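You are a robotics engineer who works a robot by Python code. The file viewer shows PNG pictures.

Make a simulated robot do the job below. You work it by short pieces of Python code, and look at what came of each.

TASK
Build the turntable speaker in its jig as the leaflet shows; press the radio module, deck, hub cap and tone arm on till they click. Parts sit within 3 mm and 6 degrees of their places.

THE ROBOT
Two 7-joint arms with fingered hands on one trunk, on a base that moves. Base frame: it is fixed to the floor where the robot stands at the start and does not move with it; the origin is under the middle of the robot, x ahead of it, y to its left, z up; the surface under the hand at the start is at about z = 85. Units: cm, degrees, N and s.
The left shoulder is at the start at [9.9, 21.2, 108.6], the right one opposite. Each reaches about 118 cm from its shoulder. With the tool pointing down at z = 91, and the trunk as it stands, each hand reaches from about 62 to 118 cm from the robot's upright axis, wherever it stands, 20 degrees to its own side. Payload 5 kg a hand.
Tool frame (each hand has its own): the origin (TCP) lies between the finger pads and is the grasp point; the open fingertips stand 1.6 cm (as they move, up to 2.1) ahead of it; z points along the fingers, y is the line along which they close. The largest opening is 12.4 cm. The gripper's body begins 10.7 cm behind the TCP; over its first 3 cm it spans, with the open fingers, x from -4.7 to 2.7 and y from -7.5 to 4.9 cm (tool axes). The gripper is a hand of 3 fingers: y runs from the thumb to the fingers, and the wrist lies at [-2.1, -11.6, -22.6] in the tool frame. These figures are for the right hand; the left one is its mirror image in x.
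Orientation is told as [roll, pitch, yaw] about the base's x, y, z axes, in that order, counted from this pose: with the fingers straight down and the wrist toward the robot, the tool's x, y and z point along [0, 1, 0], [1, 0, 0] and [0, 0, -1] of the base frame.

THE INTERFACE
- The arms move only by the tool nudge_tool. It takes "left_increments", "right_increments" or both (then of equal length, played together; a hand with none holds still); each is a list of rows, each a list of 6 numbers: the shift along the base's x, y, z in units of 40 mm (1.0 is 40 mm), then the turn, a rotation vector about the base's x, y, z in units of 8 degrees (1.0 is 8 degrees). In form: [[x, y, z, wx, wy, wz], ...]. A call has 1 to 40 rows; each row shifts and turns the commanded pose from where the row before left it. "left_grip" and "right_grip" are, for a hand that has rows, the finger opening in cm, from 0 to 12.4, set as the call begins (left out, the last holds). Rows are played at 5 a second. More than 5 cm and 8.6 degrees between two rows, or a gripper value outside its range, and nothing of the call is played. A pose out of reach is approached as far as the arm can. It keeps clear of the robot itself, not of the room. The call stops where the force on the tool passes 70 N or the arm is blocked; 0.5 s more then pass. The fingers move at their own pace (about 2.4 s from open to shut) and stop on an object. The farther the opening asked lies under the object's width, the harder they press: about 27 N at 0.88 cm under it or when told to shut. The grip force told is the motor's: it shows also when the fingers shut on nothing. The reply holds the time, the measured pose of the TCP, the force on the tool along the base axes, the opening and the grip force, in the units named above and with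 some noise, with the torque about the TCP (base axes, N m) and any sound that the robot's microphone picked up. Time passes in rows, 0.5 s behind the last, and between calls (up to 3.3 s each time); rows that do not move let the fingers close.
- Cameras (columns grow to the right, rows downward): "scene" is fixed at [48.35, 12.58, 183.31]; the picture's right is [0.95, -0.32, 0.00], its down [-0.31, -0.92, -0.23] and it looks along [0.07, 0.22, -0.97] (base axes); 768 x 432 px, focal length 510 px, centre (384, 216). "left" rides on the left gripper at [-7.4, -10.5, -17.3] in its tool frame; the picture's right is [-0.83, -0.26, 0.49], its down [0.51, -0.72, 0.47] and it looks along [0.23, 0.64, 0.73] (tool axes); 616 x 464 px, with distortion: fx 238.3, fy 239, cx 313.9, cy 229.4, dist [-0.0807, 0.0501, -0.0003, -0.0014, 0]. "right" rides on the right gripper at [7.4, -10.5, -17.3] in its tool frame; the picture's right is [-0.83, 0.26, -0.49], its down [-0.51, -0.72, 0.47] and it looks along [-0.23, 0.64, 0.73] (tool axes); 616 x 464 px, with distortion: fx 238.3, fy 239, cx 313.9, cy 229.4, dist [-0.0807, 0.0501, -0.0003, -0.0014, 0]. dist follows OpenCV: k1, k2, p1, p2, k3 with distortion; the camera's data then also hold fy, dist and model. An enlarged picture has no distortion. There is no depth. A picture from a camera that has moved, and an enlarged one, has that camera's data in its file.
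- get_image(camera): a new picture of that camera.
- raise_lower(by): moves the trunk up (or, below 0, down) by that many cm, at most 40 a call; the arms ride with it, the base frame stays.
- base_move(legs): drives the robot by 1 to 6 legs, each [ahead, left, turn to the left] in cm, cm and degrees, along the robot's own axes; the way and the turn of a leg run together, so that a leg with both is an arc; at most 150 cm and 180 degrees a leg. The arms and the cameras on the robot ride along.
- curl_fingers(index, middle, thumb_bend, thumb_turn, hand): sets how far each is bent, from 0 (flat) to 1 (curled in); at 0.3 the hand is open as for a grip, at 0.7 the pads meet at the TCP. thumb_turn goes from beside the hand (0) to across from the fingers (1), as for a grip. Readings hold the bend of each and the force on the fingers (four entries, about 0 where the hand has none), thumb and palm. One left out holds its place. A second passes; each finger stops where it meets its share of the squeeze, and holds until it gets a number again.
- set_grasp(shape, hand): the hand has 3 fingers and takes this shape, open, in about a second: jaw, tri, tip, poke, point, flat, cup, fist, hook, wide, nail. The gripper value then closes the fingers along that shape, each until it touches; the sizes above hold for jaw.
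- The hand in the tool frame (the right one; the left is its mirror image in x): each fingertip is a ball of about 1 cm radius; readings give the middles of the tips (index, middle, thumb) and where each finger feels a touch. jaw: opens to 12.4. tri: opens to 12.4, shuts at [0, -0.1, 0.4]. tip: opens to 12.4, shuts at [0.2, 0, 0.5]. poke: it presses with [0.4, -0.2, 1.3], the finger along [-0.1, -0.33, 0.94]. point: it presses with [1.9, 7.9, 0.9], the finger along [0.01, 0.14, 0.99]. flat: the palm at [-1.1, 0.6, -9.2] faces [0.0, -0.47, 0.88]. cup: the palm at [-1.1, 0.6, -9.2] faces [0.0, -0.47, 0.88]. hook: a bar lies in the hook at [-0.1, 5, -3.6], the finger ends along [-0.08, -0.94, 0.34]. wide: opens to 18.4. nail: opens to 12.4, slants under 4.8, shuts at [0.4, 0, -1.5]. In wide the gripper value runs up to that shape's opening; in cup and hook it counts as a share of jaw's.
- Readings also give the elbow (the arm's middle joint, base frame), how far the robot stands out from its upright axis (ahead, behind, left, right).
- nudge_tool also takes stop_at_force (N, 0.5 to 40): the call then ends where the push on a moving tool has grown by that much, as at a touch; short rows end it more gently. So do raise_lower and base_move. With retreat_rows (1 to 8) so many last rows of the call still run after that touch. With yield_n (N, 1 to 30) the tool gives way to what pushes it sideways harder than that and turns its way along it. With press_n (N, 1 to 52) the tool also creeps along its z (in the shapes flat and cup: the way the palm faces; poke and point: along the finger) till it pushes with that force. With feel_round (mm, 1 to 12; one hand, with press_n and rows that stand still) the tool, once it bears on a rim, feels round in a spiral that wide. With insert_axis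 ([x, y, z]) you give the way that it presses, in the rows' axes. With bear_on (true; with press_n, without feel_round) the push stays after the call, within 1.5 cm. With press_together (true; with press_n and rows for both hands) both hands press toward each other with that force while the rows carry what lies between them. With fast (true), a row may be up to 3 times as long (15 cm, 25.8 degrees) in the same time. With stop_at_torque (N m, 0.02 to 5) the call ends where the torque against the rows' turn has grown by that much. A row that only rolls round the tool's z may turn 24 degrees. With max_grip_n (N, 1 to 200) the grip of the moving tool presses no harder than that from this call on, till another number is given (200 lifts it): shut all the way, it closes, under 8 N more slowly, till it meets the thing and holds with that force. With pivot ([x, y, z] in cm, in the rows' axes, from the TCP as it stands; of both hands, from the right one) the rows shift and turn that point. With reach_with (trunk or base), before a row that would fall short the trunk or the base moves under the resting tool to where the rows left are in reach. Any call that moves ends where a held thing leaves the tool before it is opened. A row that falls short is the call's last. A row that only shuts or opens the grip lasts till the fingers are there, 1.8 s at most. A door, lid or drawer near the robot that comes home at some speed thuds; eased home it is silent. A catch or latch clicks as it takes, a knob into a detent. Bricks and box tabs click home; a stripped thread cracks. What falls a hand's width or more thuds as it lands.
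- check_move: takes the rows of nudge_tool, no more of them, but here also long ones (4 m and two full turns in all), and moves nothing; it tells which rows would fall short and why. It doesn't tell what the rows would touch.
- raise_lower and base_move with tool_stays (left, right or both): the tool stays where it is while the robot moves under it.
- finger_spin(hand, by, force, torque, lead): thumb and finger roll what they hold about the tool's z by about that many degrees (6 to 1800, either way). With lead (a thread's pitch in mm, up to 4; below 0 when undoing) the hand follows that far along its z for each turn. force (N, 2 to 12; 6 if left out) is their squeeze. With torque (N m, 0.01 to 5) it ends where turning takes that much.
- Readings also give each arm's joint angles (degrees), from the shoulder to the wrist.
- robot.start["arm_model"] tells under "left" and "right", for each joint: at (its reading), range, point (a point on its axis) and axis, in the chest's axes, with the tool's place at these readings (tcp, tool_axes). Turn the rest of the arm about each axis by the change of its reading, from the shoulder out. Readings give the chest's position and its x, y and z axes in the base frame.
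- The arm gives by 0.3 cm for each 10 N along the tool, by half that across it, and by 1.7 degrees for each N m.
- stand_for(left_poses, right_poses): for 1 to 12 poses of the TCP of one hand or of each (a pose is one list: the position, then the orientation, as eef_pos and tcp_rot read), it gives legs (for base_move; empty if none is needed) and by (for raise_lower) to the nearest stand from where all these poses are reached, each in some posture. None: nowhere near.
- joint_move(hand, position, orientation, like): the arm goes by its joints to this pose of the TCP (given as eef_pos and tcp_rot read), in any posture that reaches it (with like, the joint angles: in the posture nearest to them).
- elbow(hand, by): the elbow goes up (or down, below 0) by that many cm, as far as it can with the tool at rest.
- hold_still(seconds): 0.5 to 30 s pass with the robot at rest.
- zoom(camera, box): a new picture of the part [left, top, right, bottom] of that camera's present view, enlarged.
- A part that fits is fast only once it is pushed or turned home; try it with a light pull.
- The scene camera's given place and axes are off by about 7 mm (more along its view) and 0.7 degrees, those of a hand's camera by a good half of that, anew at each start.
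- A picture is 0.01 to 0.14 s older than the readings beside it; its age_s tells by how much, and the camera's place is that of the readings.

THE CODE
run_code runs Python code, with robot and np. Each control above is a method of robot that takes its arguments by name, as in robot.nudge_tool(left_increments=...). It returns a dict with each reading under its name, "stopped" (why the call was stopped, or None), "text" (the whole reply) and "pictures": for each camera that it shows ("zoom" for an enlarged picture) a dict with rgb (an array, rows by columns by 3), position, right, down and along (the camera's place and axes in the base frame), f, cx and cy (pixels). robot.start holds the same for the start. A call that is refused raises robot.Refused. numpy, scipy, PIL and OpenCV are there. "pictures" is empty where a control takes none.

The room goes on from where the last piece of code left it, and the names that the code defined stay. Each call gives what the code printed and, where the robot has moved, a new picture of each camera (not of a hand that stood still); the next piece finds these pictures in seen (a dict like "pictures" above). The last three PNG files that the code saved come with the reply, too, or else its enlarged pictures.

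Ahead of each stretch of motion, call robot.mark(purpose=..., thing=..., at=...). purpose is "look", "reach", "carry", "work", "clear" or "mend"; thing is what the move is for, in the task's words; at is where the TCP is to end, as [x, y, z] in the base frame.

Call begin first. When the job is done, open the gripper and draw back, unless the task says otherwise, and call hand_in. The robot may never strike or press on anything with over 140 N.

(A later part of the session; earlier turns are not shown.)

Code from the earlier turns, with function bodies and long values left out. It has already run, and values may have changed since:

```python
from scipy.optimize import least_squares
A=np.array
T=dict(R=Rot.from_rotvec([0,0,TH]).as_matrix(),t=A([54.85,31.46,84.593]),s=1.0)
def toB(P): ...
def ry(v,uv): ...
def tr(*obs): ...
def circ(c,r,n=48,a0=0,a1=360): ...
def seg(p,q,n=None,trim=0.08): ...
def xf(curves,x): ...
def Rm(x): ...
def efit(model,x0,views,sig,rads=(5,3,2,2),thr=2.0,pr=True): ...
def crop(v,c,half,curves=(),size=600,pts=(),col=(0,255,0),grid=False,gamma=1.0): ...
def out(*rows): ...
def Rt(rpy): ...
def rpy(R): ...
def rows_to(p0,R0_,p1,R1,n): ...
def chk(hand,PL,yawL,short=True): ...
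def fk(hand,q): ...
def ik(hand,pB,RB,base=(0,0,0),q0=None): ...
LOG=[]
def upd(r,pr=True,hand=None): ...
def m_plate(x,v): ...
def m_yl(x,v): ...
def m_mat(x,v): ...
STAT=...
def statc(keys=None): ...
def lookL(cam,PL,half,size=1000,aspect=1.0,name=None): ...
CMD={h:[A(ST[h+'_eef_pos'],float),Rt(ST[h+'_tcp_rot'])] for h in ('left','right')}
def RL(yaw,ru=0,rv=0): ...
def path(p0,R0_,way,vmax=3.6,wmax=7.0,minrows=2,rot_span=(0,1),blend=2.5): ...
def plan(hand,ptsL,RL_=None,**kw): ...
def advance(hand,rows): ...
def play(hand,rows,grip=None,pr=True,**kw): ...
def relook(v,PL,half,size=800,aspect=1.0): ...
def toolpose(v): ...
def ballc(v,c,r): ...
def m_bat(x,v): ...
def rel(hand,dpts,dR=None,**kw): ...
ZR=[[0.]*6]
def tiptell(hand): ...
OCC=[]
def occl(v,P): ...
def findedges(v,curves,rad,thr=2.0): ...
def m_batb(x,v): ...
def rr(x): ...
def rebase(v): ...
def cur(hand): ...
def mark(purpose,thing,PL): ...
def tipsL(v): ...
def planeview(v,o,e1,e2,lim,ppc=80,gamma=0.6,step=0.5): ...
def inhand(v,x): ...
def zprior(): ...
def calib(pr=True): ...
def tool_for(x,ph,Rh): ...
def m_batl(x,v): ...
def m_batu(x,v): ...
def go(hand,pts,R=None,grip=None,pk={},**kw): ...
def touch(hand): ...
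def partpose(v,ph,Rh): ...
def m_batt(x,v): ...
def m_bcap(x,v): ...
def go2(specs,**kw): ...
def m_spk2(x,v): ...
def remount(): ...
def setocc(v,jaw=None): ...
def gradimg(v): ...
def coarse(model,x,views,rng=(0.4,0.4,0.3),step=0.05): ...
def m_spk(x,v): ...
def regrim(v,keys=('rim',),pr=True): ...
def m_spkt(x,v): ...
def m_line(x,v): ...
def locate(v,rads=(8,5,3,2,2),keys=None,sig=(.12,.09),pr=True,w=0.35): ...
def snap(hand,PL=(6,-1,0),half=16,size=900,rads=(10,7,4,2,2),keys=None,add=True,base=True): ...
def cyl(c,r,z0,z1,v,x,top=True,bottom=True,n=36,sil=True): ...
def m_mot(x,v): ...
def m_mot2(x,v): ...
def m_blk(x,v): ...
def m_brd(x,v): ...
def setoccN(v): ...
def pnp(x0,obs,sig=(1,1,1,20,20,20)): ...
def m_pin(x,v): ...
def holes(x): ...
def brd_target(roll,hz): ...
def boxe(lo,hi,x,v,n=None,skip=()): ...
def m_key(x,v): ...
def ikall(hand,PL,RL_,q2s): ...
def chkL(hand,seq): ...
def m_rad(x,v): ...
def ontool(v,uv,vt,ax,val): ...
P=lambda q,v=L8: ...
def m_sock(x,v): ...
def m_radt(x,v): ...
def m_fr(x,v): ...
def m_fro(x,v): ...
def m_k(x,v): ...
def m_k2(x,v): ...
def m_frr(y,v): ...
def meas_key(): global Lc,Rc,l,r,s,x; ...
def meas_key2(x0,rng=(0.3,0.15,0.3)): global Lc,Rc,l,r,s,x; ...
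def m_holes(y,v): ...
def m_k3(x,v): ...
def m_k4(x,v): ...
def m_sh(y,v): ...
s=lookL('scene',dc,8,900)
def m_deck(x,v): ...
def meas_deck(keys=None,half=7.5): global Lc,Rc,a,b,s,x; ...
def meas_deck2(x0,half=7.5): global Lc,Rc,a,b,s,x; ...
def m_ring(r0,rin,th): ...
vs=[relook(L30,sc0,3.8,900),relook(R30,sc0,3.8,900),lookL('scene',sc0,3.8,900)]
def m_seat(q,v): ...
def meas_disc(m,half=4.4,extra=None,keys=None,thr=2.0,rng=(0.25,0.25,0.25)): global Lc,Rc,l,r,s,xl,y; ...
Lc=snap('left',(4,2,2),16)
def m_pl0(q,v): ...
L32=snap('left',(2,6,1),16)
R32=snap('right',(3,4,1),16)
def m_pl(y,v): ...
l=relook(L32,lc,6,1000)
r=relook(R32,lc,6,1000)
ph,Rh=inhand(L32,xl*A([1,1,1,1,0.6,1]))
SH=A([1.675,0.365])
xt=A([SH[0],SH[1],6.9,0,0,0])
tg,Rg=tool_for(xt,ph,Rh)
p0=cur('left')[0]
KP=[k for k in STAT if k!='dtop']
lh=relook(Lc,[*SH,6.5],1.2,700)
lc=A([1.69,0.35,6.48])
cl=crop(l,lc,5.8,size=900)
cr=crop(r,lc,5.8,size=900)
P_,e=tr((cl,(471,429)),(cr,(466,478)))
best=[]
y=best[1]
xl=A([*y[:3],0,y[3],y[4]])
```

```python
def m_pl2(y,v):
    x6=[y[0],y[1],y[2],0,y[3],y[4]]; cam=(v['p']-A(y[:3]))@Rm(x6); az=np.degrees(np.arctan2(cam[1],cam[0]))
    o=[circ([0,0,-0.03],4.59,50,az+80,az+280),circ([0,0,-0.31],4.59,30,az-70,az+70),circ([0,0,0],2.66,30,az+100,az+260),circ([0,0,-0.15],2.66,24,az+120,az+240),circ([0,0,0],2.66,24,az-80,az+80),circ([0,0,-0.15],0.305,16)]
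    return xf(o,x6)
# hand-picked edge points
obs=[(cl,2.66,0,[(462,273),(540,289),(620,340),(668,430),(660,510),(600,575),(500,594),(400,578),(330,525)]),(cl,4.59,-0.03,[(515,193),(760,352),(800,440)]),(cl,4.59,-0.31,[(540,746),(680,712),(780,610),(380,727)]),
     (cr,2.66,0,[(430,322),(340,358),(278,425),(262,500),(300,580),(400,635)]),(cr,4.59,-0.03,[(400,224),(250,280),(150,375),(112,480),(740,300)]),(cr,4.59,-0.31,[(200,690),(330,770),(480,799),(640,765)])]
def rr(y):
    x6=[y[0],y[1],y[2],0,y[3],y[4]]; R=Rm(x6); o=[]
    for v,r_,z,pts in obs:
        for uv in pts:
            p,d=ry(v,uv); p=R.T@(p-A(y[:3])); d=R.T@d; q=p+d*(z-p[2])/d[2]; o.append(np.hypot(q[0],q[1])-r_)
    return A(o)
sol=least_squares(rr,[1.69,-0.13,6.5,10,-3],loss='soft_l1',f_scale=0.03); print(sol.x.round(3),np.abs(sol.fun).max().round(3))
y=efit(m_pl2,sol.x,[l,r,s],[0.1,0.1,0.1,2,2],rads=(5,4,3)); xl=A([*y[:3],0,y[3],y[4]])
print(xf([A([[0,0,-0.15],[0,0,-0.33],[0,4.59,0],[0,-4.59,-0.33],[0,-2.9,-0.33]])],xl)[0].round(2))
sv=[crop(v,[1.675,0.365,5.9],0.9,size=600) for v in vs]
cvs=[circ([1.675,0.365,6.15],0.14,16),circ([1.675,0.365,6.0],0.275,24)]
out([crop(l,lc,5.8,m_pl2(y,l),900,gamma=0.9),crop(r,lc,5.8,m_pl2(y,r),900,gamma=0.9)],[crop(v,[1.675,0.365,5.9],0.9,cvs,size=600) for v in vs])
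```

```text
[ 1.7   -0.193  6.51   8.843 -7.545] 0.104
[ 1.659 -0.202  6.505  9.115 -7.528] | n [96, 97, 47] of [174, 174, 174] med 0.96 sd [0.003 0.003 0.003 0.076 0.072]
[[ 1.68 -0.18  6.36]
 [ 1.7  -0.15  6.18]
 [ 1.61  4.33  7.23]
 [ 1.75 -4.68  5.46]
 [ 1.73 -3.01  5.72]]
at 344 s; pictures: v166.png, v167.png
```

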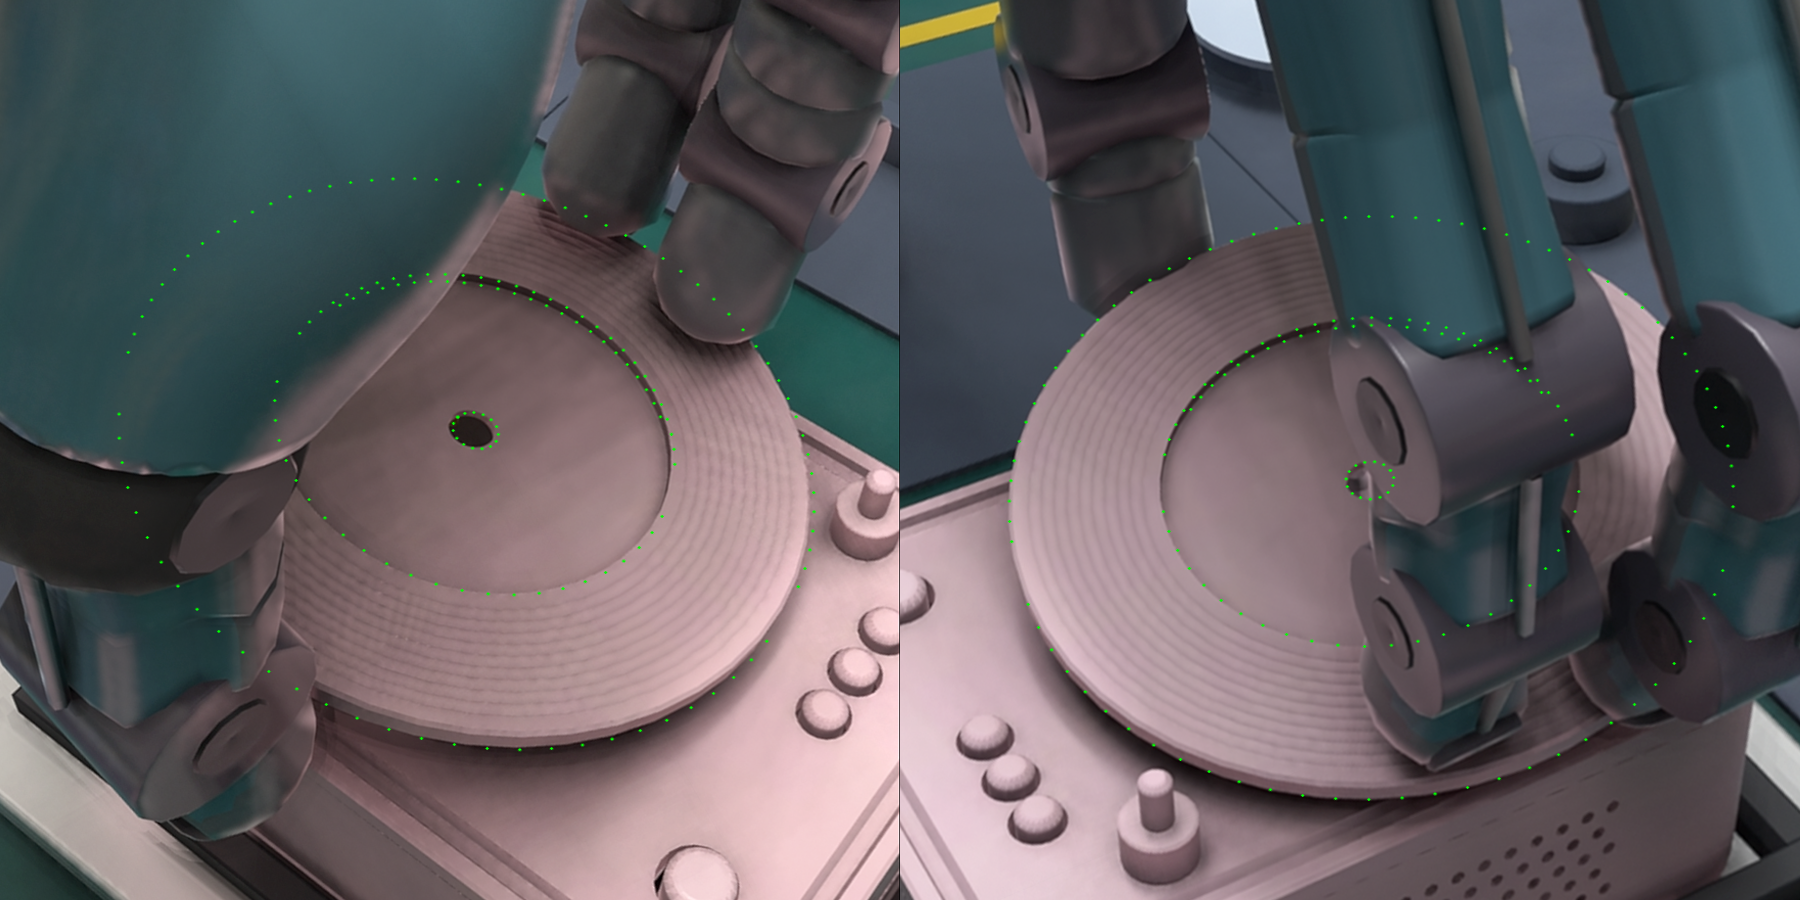

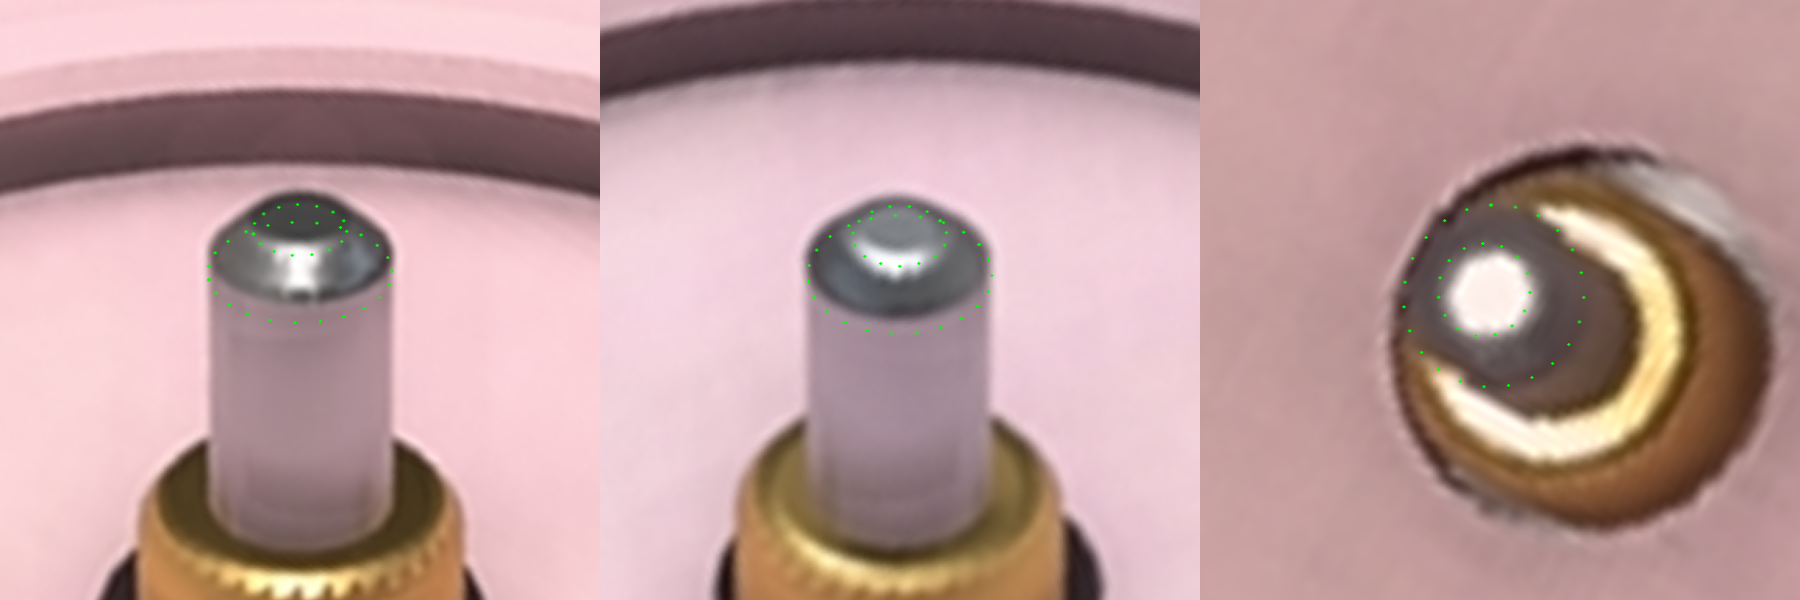

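```python
xl=A([1.68,-0.19,6.505,0,9.0,-7.0]); ph,Rh=inhand(Lc,xl)
xm=A([1.68,0.0,6.72,0,5,-3.5]); xt=A([1.675,0.362,6.72,0,1.0,0])
mark('mend','platter',tool_for(A([1.675,0.362,5.6,0,0,0]),ph,Rh)[0])
rows=[]; pc,Rc_=CMD['left']
for q in ((xl+xm)/2+[0,0,0.04,0,0,0],xm,(xm+xt)/2,xt):
    t_,R_=tool_for(q,ph,Rh); rows+=rows_to(pc,Rc_,toB(t_),T['R']@R_,1); pc,Rc_=toB(t_),T['R']@R_
print(np.round(rows,2),robot.check_move(left_increments=rows)['text'][:40])
play('left',rows); touch('left')
meas_disc(m_pl2,half=5.8,keys=KP,rng=(0.35,0.35,0.5))
lh=relook(Lc,[*SH,6.3],1.2,700); out([lh])
```

```text
[[-0.    0.03  0.04 -0.29  0.16  0.  ]
 [-0.    0.03  0.02 -0.29  0.16  0.  ]
 [-0.01  0.05 -0.   -0.29  0.16  0.  ]
 [-0.01  0.05 -0.   -0.29  0.16  0.  ]] every row is in reach
left fingertips at
left L [1.22 0.83 7.61] rot [-6.9, -9.0, -75.9] F [-0.1, -0.3, -0.2] w 7.34 g 6.8 ff [0.0, 4.9, 0.0, 0.1, 4.9, 0.1] tips [[-0.73, 3.82, 0.5], [1.65, 4.98, 0.47], [-0.04, -4.83, 0.38]]
{'t': 344.9}
touch [None, [1.13, 4.84, 1.64], [0.04, -4.07, 0.42]]
left locate [-0.02 -0.09  0.06  0.16 -0.09  0.01] n 256 med 0.32 in 0.67
  tool [1.32 0.9  7.66] [ -6.59  -8.96 -89.14] vis-cmd [-0.13  0.1   0.17] vis-read [0.11 0.07 0.06]
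right locate [ 0.11 -0.07  0.   -0.03  0.13 -0.03] n 387 med 0.35 in 0.8
  tool [  2.95 -18.02   8.09] [ 0.06 -0.01 45.16] vis-cmd [ 0.01 -0.04 -0.03] vis-read [-0.01 -0.11  0.11]
pred [ 1.552  0.466  6.891 -0.1    1.175 -0.391]
[ 1.627  0.325  6.748  1.382 -1.446] | n [101, 81, 66] of [174, 174, 174] med 0.94 sd [0.003 0.003 0.004 0.055 0.116]
inhand [0.409 0.426 0.954]
at 345 s; pictures: scene, left, v168.png, v169.png, v170.png
```

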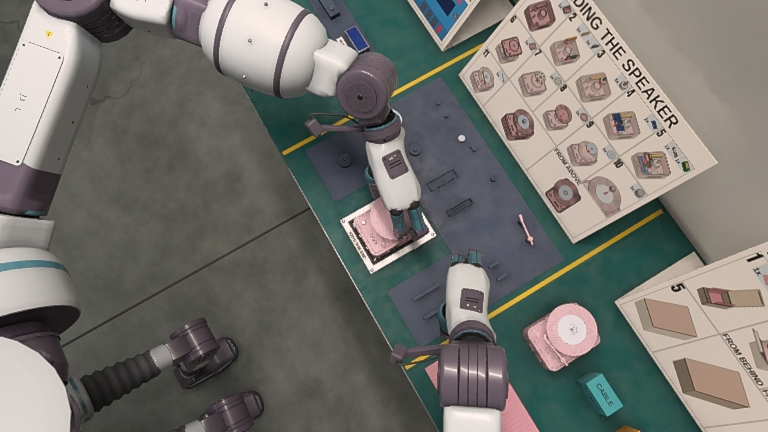

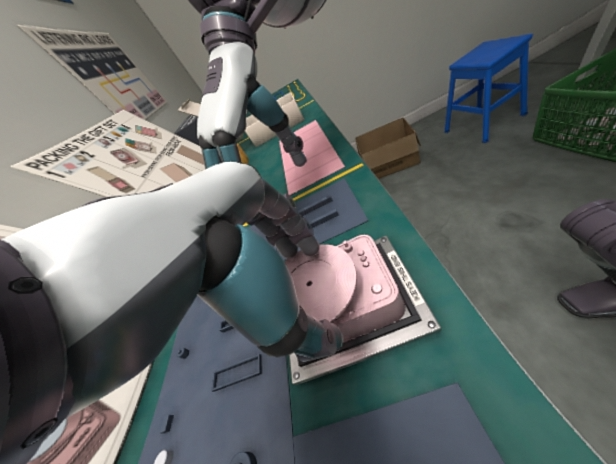

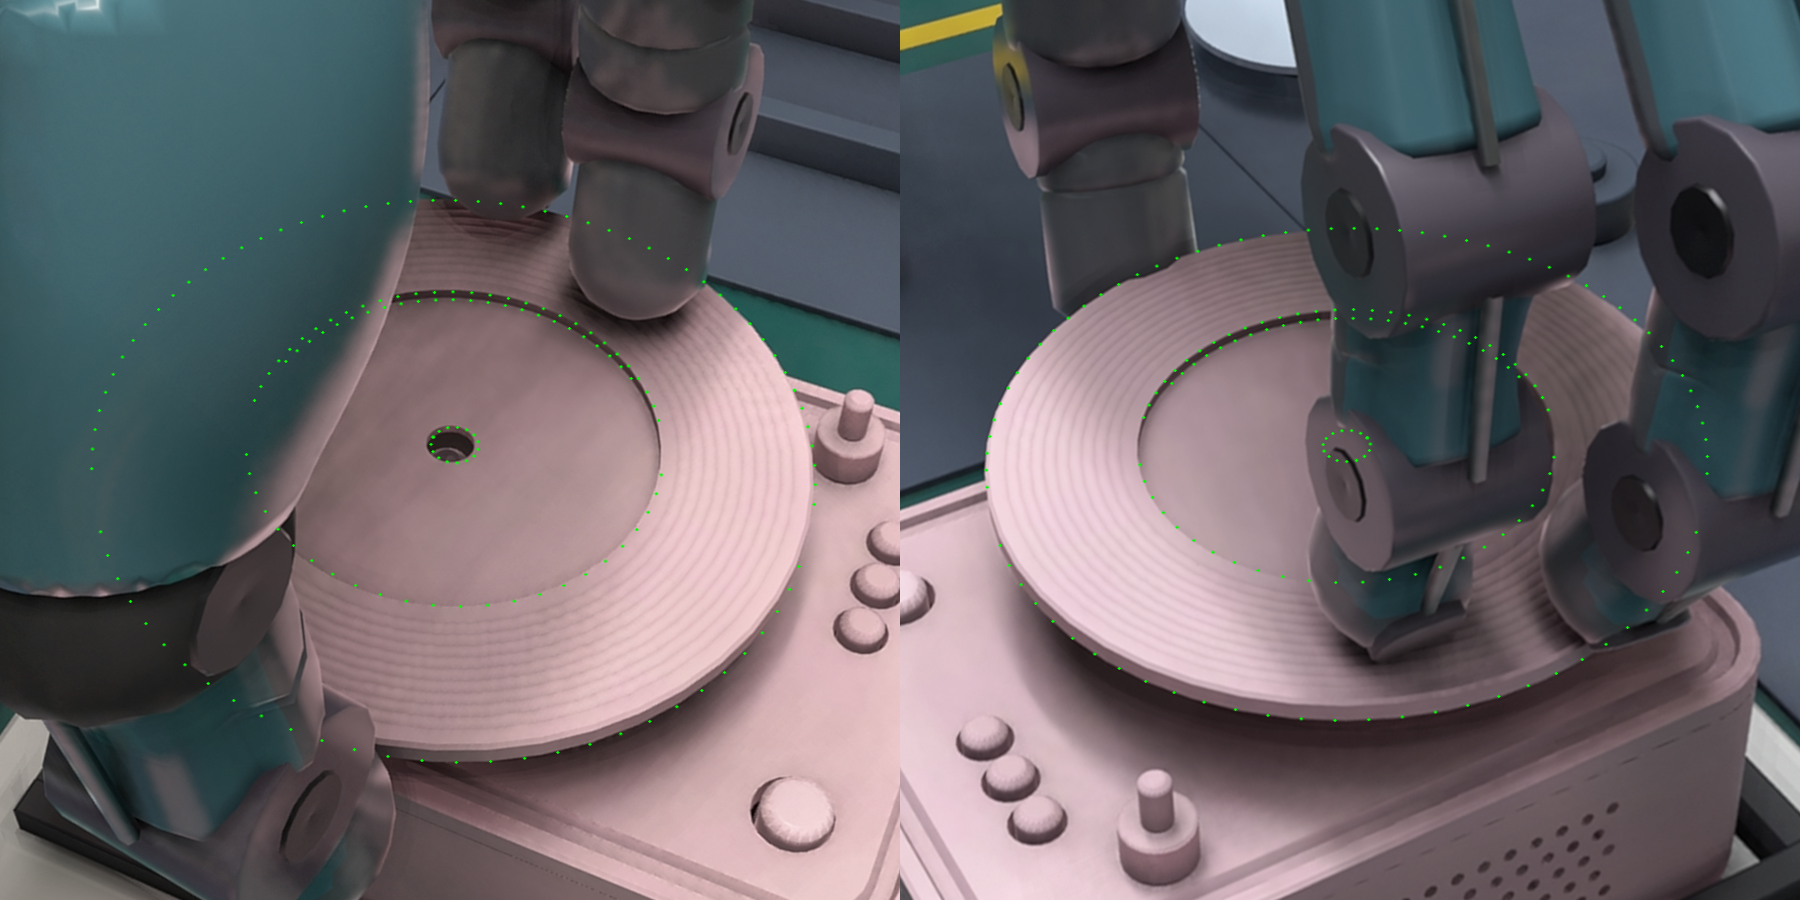

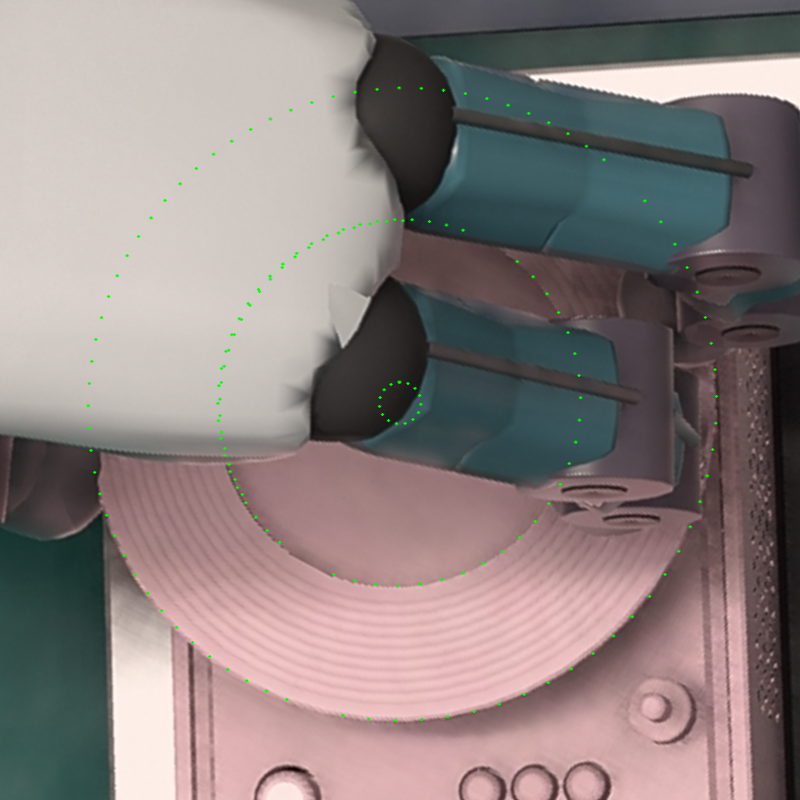

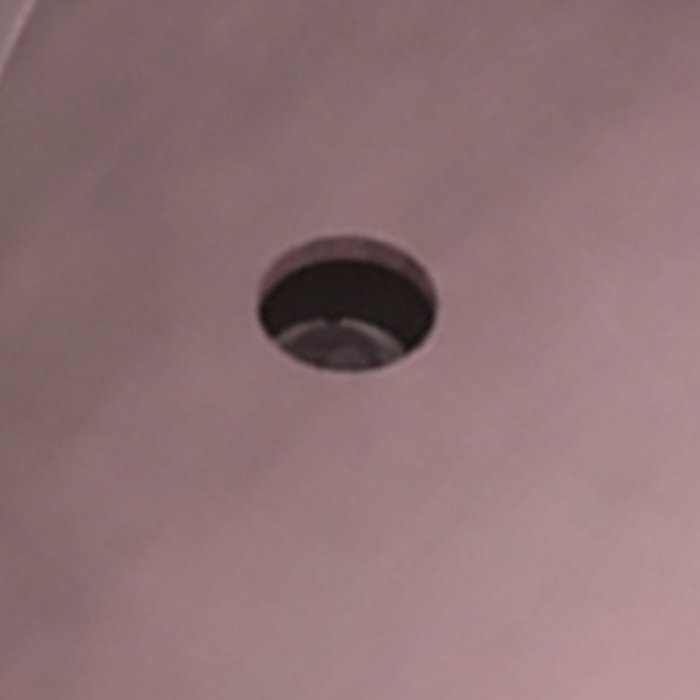

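```python
ph,Rh=inhand(Lc,xl)
play('left',rel('left',[[0.045,0.035,-0.12],[0.045,0.035,-1.25]],vmax=0.3,minrows=5,blend=0.04),stop_at_force=2); touch('left')
meas_disc(m_pl2,half=5.8,keys=KP,rng=(0.3,0.3,0.4))
lh=relook(Lc,[*SH,5.8],1.2,700); out([lh])
```

```text
left L [1.38 0.85 6.37] rot [-6.9, -9.0, -75.9] F [-1.1, -0.3, 1.2] w 7.34 g 6.8 ff [0.4, 5.0, 0.0, 0.0, 4.8, 0.0] tips [[-0.73, 3.82, 0.5], [1.65, 4.98, 0.47], [-0.04, -4.83, 0.38]]
{'t': 346.5}
touch [[-0.22, 4.04, 1.54], [1.07, 4.83, 1.6], [0.1, -4.09, 0.34]]
left locate [ 0.02 -0.08  0.19  0.15 -0.1  -0.02] n 244 med 0.41 in 0.72
  tool [1.42 0.77 6.46] [ -6.61  -8.93 -89.06] vis-cmd [ 0.05 -0.16  0.04] vis-read [ 0.04 -0.08  0.09]
right locate [ 0.14 -0.04  0.   -0.06  0.16 -0.02] n 374 med 0.36 in 0.79
  tool [  2.95 -18.03   8.12] [ 0.07  0.02 45.16] vis-cmd [-0.   -0.01  0.02] vis-read [-0.   -0.09  0.12]
pred [ 1.727  0.201  5.541  0.076  1.417 -1.418]
[ 1.734  0.21   5.589  1.346 -0.652] | n [101, 86, 59] of [174, 174, 174] med 1.13 sd [0.003 0.003 0.004 0.065 0.115]
inhand [0.41  0.424 0.905]
at 346 s; pictures: scene, left, v171.png, v172.png, v173.png
```

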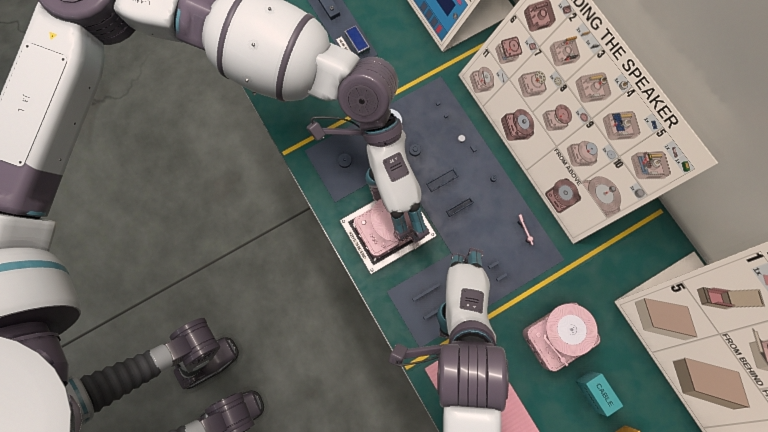

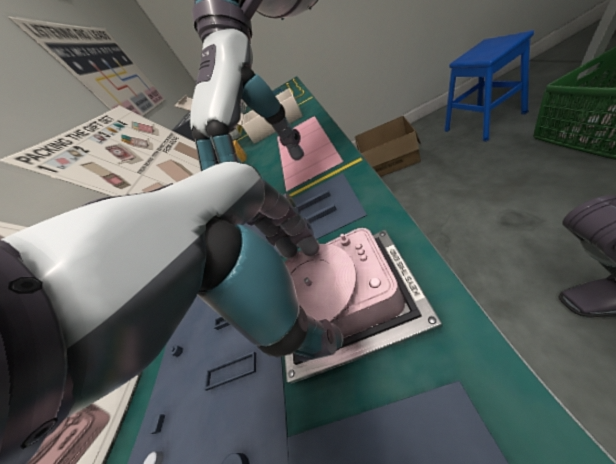

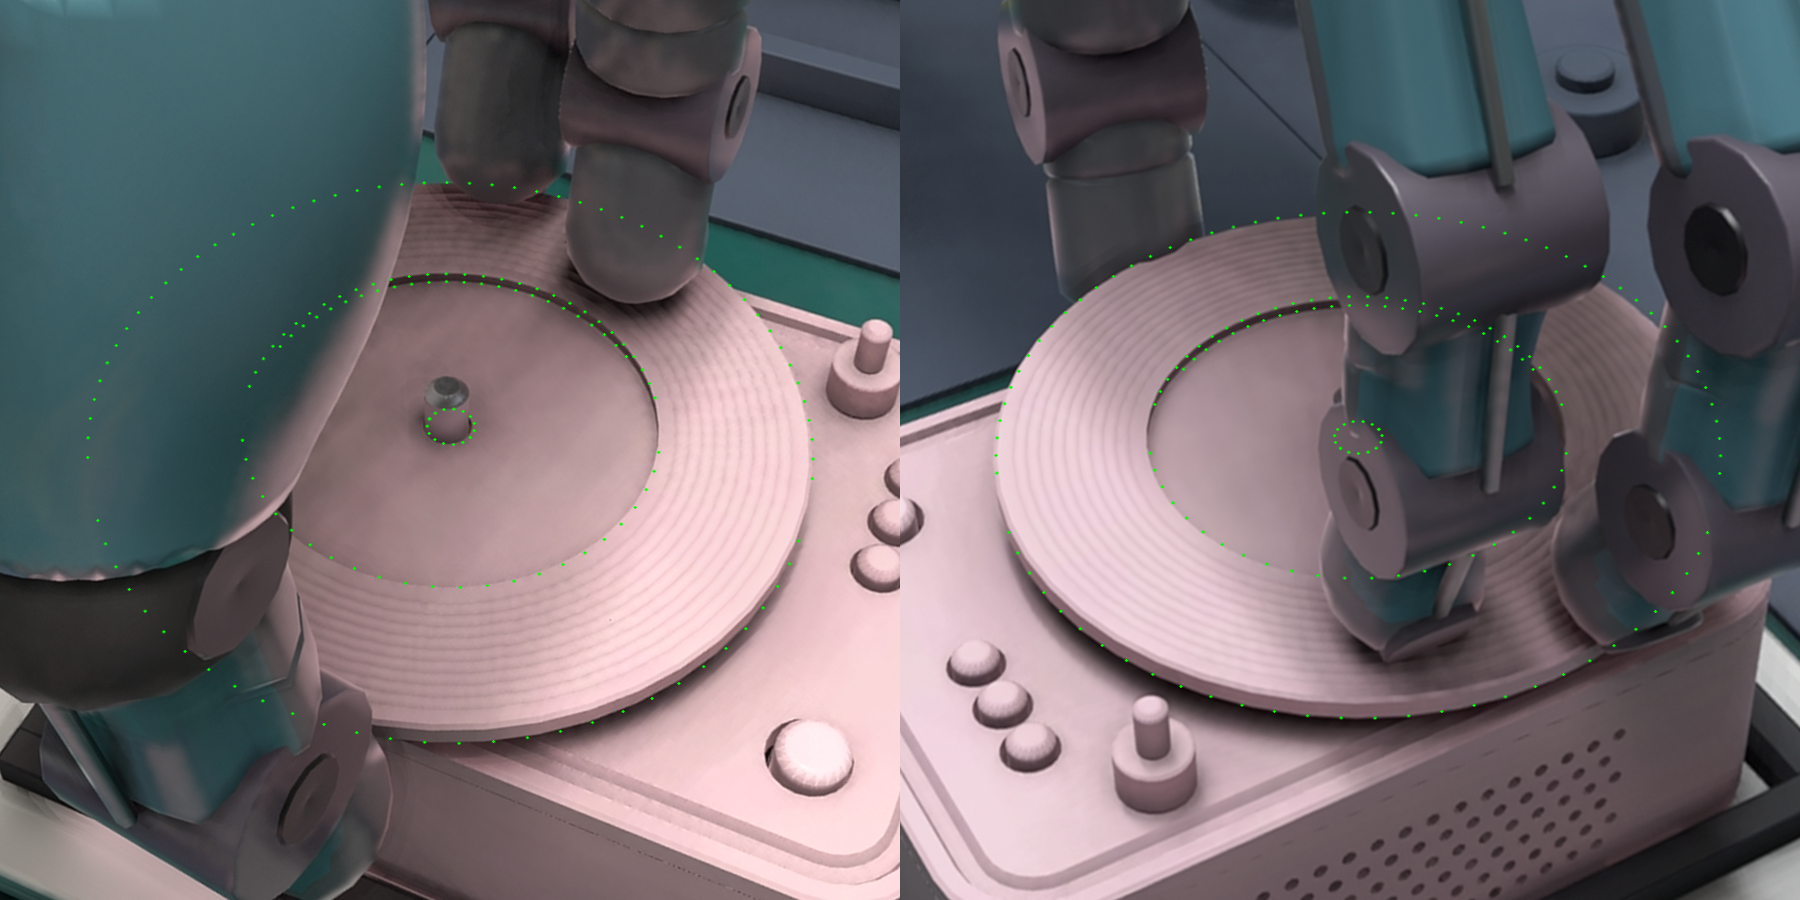

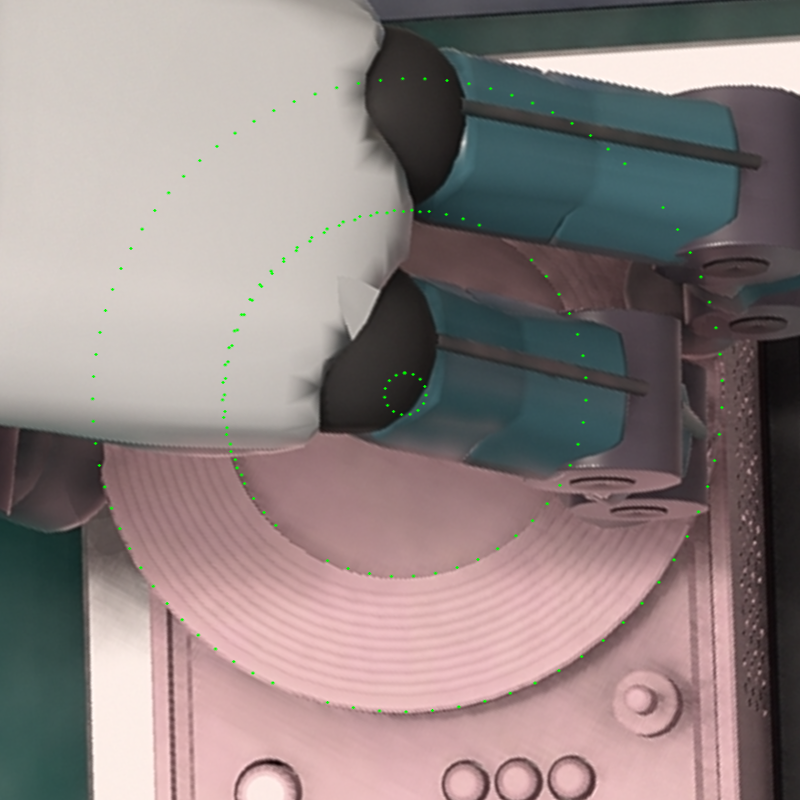

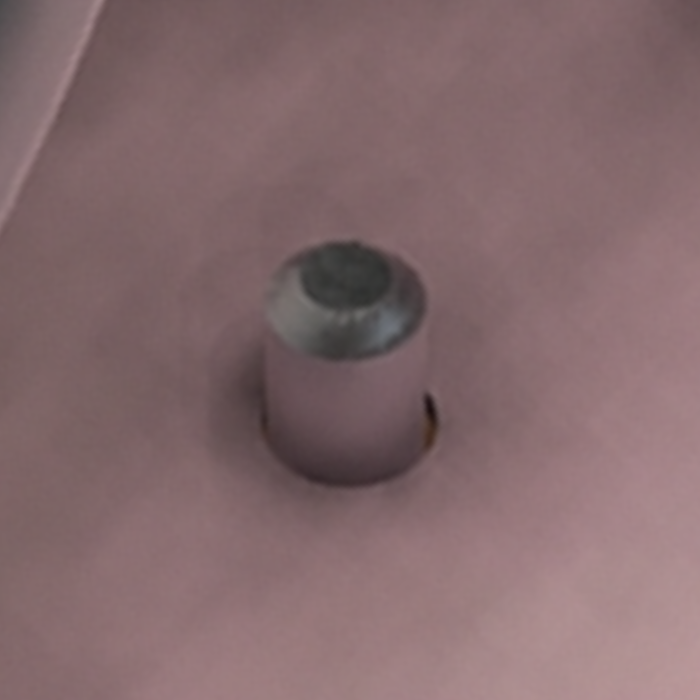

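```python
play('left',rel('left',[[-0.04,0.13,0.03]],minrows=2)); touch('left')
mark('clear','platter',cur('left')[0]+[0,0,3])
rows=[list(np.r_[T['R']@A([0,0,d])/4,0,0,0]) for d in (0.0,0.1,0.3,0.5)]
play('left',rows,grip=10.0); touch('left')
OCC.clear()
Lc=snap('left',(4,2,2),16,keys=KP); Rc=snap('right',(4,0,2),16,keys=KP)
lc=A([1.69,0.35,5.4]); l=relook(Lc,lc,5.9,900); r=relook(Rc,lc,5.9,900); s=lookL('scene',lc,5.9,900); setocc(Lc)
y=efit(m_pl2,[1.69,0.33,5.5,0,0],[l,r,s],[0.2,0.2,0.2,3,3],rads=(12,8,6,4,3))
out([crop(l,lc,5.8,m_pl2(y,l),900,gamma=0.9),crop(r,lc,5.8,m_pl2(y,r),900,gamma=0.9)])
```

```text
left L [1.36 1.13 6.28] rot [-6.9, -9.0, -75.9] F [0.3, -0.7, -0.5] w 7.32 g 7.2 ff [0.0, 5.4, 0.1, 0.0, 5.0, 0.0] tips [[-0.73, 3.82, 0.5], [1.65, 4.98, 0.47], [-0.04, -4.83, 0.38]]
{'t': 347.3}
touch [None, [1.05, 4.91, 1.61], [0.11, -4.01, 0.39]]
left L [1.11 1.07 7.14] rot [-6.9, -9.0, -75.9] F [-0.3, 0.5, -0.6] w 9.83 g 0.1 ff [0.0, 0.0, 0.0, 0.0, 0.0, 0.0] tips [[-0.77, 5.93, 0.58], [1.62, 5.98, 0.56], [0.06, -6.1, 0.28]]
{'t': 349.4}
touch None
left locate [-0.08 -0.01  0.15  0.15 -0.06 -0.01] n 252 med 0.36 in 0.69
  tool [1.38 0.97 7.28] [ -6.64  -8.88 -89.07] vis-cmd [ 0.    0.07 -0.11] vis-read [ 0.28 -0.1   0.14]
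right locate [ 0.12 -0.05 -0.01 -0.05  0.14 -0.02] n 369 med 0.4 in 0.82
  tool [  2.94 -18.02   8.11] [ 0.06  0.   45.17] vis-cmd [-0.    0.01 -0.01] vis-read [-0.01 -0.09  0.11]
[ 1.763  0.367  5.551 -0.106 -0.759] | n [113, 104, 68] of [174, 174, 174] med 1.1 sd [0.003 0.003 0.003 0.054 0.111]
at 349 s; pictures: scene, left, v174.png
```

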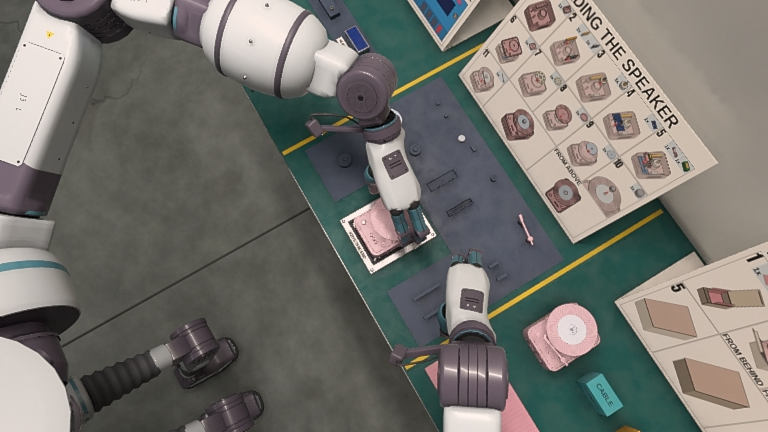

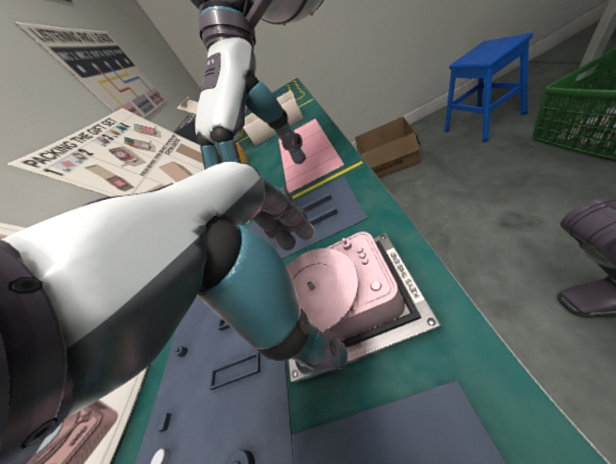

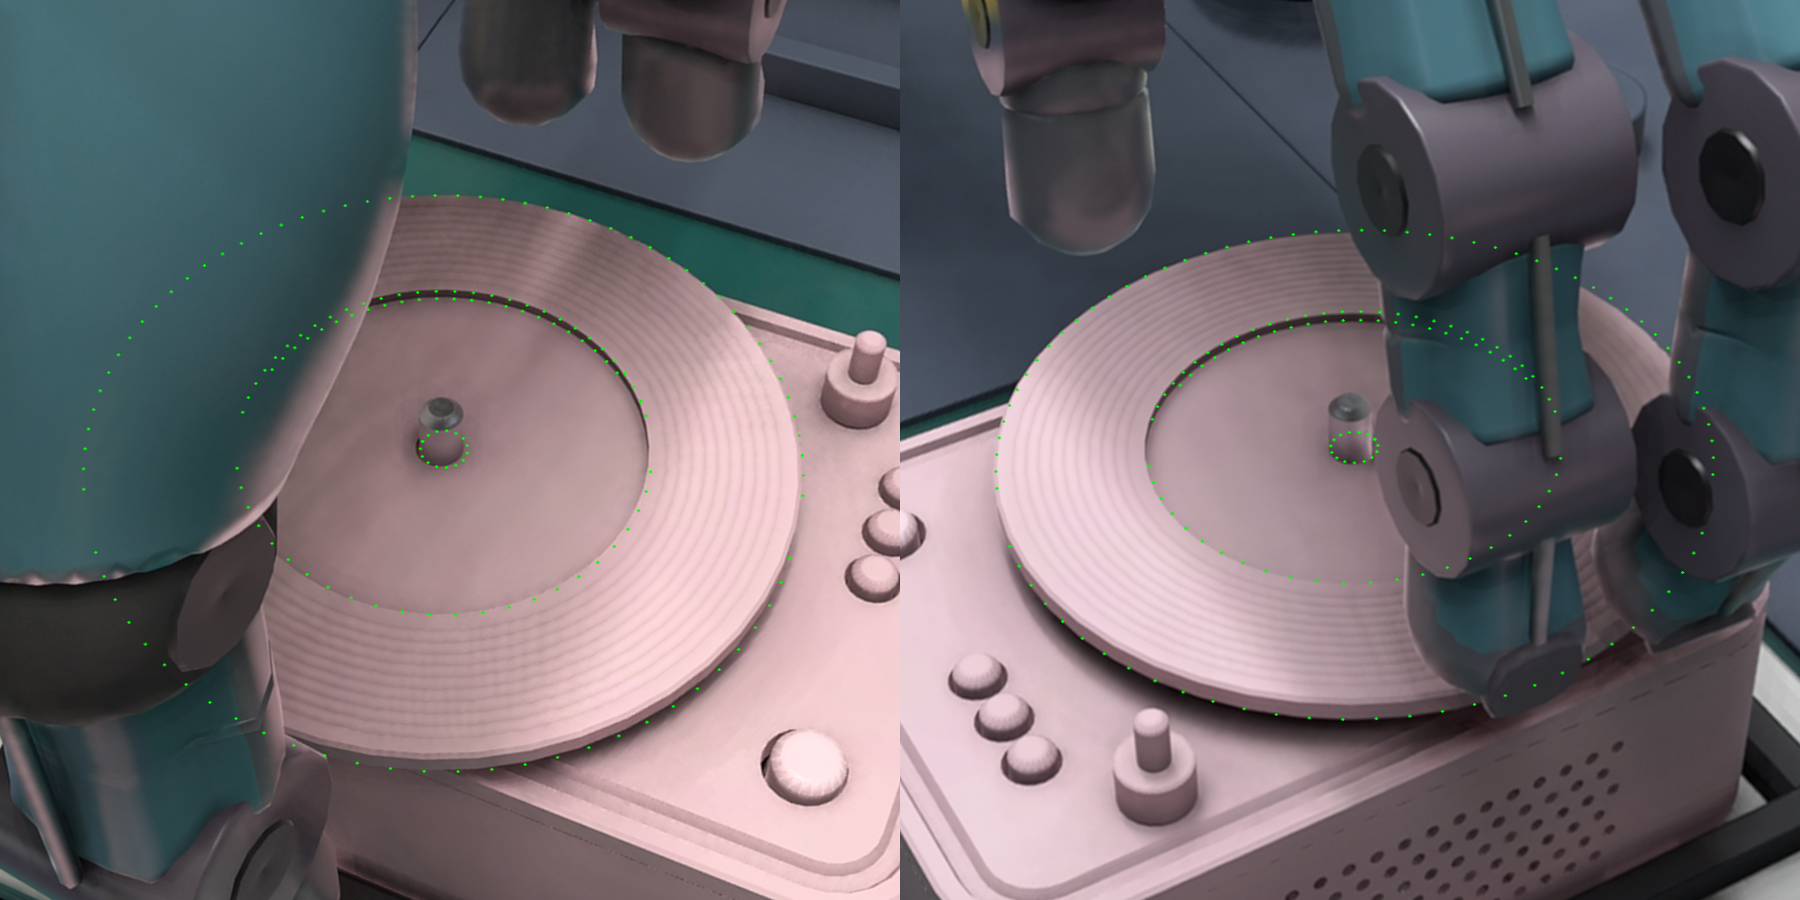

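```python
ypl=y.copy()
p0=cur('left')[0]
Rg=RL(-90,-0.6,0); tg=A([11.25,19.02,1.77])
mark('reach','label',tg)
go('left',[p0+[0,0.2,2.2],[8,13,9.0],tg+[-0.3,-0.3,4.6],tg+[0,0,1.5]],Rg,grip=6.2,pk=dict(vmax=2.6,minrows=10,blend=2.2,rot_span=(0.1,0.8)))
STAT['plat2']=[circ([ypl[0],ypl[1],5.52],4.59,60)]
KQ=[k for k in STAT if k not in ('dtop','plat2')]
OCC.clear()
L33=snap('left',(6,10,1),16,keys=KQ); R33=snap('right',(5,4,1),16,keys=KQ)
lc=A([11.54,19.288,1.2])
l=relook(L33,lc,4.2,900); r=relook(R33,lc,4.2,900); setocc(L33)
m_lab=m_ring(2.624,0.305,0.16)
ylab=efit(m_lab,[11.54,19.288,1.28,0,0],[l,r],[0.1,0.1,0.05,0.5,0.5],rads=(8,6,4,3))
OCC.clear(); sc0=A([1.75,0.36,5.5])
vs=[relook(L33,sc0,3.3,900),relook(R33,sc0,3.3,900),lookL('scene',sc0,3.3,900)]
def m_st(q,v):
    cam=v['p']-A([q[0],q[1],6]); az=np.degrees(np.arctan2(cam[1],cam[0])); o=[circ([q[0],q[1],q[2]],0.272,14,az-70,az+70)]
    if v['cam']!='scene':
        for s_ in (-90,90):
            a_=np.radians(az+s_); p_=A([q[0]+0.275*np.cos(a_),q[1]+0.275*np.sin(a_),0]); o.append(seg(p_+[0,0,5.55],p_+[0,0,q[2]],8,0.05))
    else: o.append(circ([q[0],q[1],q[2]],0.272,14,az+110,az+250))
    return o
qsh=efit(m_st,[1.76,0.37,6.06],vs,[0.1,0.1,0.05],rads=(10,8,6,4,3))
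ypl=efit(lambda q,v:m_pl2(q,v)[2:5],ypl,vs,[0.1,0.1,0.1,1,1],rads=(8,6,4,3))
out([crop(l,lc,4.1,m_lab(ylab,l),900,pts=tipsL(L33),gamma=1.1),crop(r,lc,4.1,m_lab(ylab,r),900,gamma=1.1)],[crop(v,sc0,3.2,m_st(qsh,v)+m_pl2(ypl,v)[2:5],640) for v in vs])
```

```text
left L [11.08 19.15  3.23] rot [-0.5, -0.8, -77.1] F [-0.1, 0.4, 0.1] w 6.14 g 0.1 ff [0.0, 0.0, 0.0, 0.1, 0.0, 0.0] tips [[-0.74, 4.07, 0.52], [1.67, 4.12, 0.51], [0.01, -4.2, 0.29]]
{'t': 352.4}
left locate [-0.08 -0.08 -0.   -0.06  0.01 -0.05] n 381 med 0.38 in 0.7
  tool [11.17 18.92  3.16] [ -0.44  -0.9  -90.08] vis-cmd [-0.08 -0.1  -0.11] vis-read [ 0.09 -0.23 -0.07]
right locate [ 0.12 -0.05 -0.01 -0.05  0.14 -0.03] n 420 med 0.28 in 0.81
  tool [  2.96 -18.02   8.1 ] [ 0.06  0.02 45.16] vis-cmd [ 0.01  0.   -0.01] vis-read [-0.   -0.09  0.11]
[11.609 19.292  1.264  0.267  0.065] | n [92, 65] of [134, 134] med 0.54 sd [0.002 0.003 0.003 0.073 0.094]
[1.727 0.409 6.022] | n [30, 30, 25] of [30, 30, 28] med 0.43 sd [0.001 0.003 0.003]
[ 1.752  0.397  5.5    0.352 -0.23 ] | n [59, 64, 78] of [78, 78, 78] med 0.86 sd [0.002 0.003 0.002 0.065 0.068]
at 352 s; pictures: scene, left, v175.png, v176.png
```

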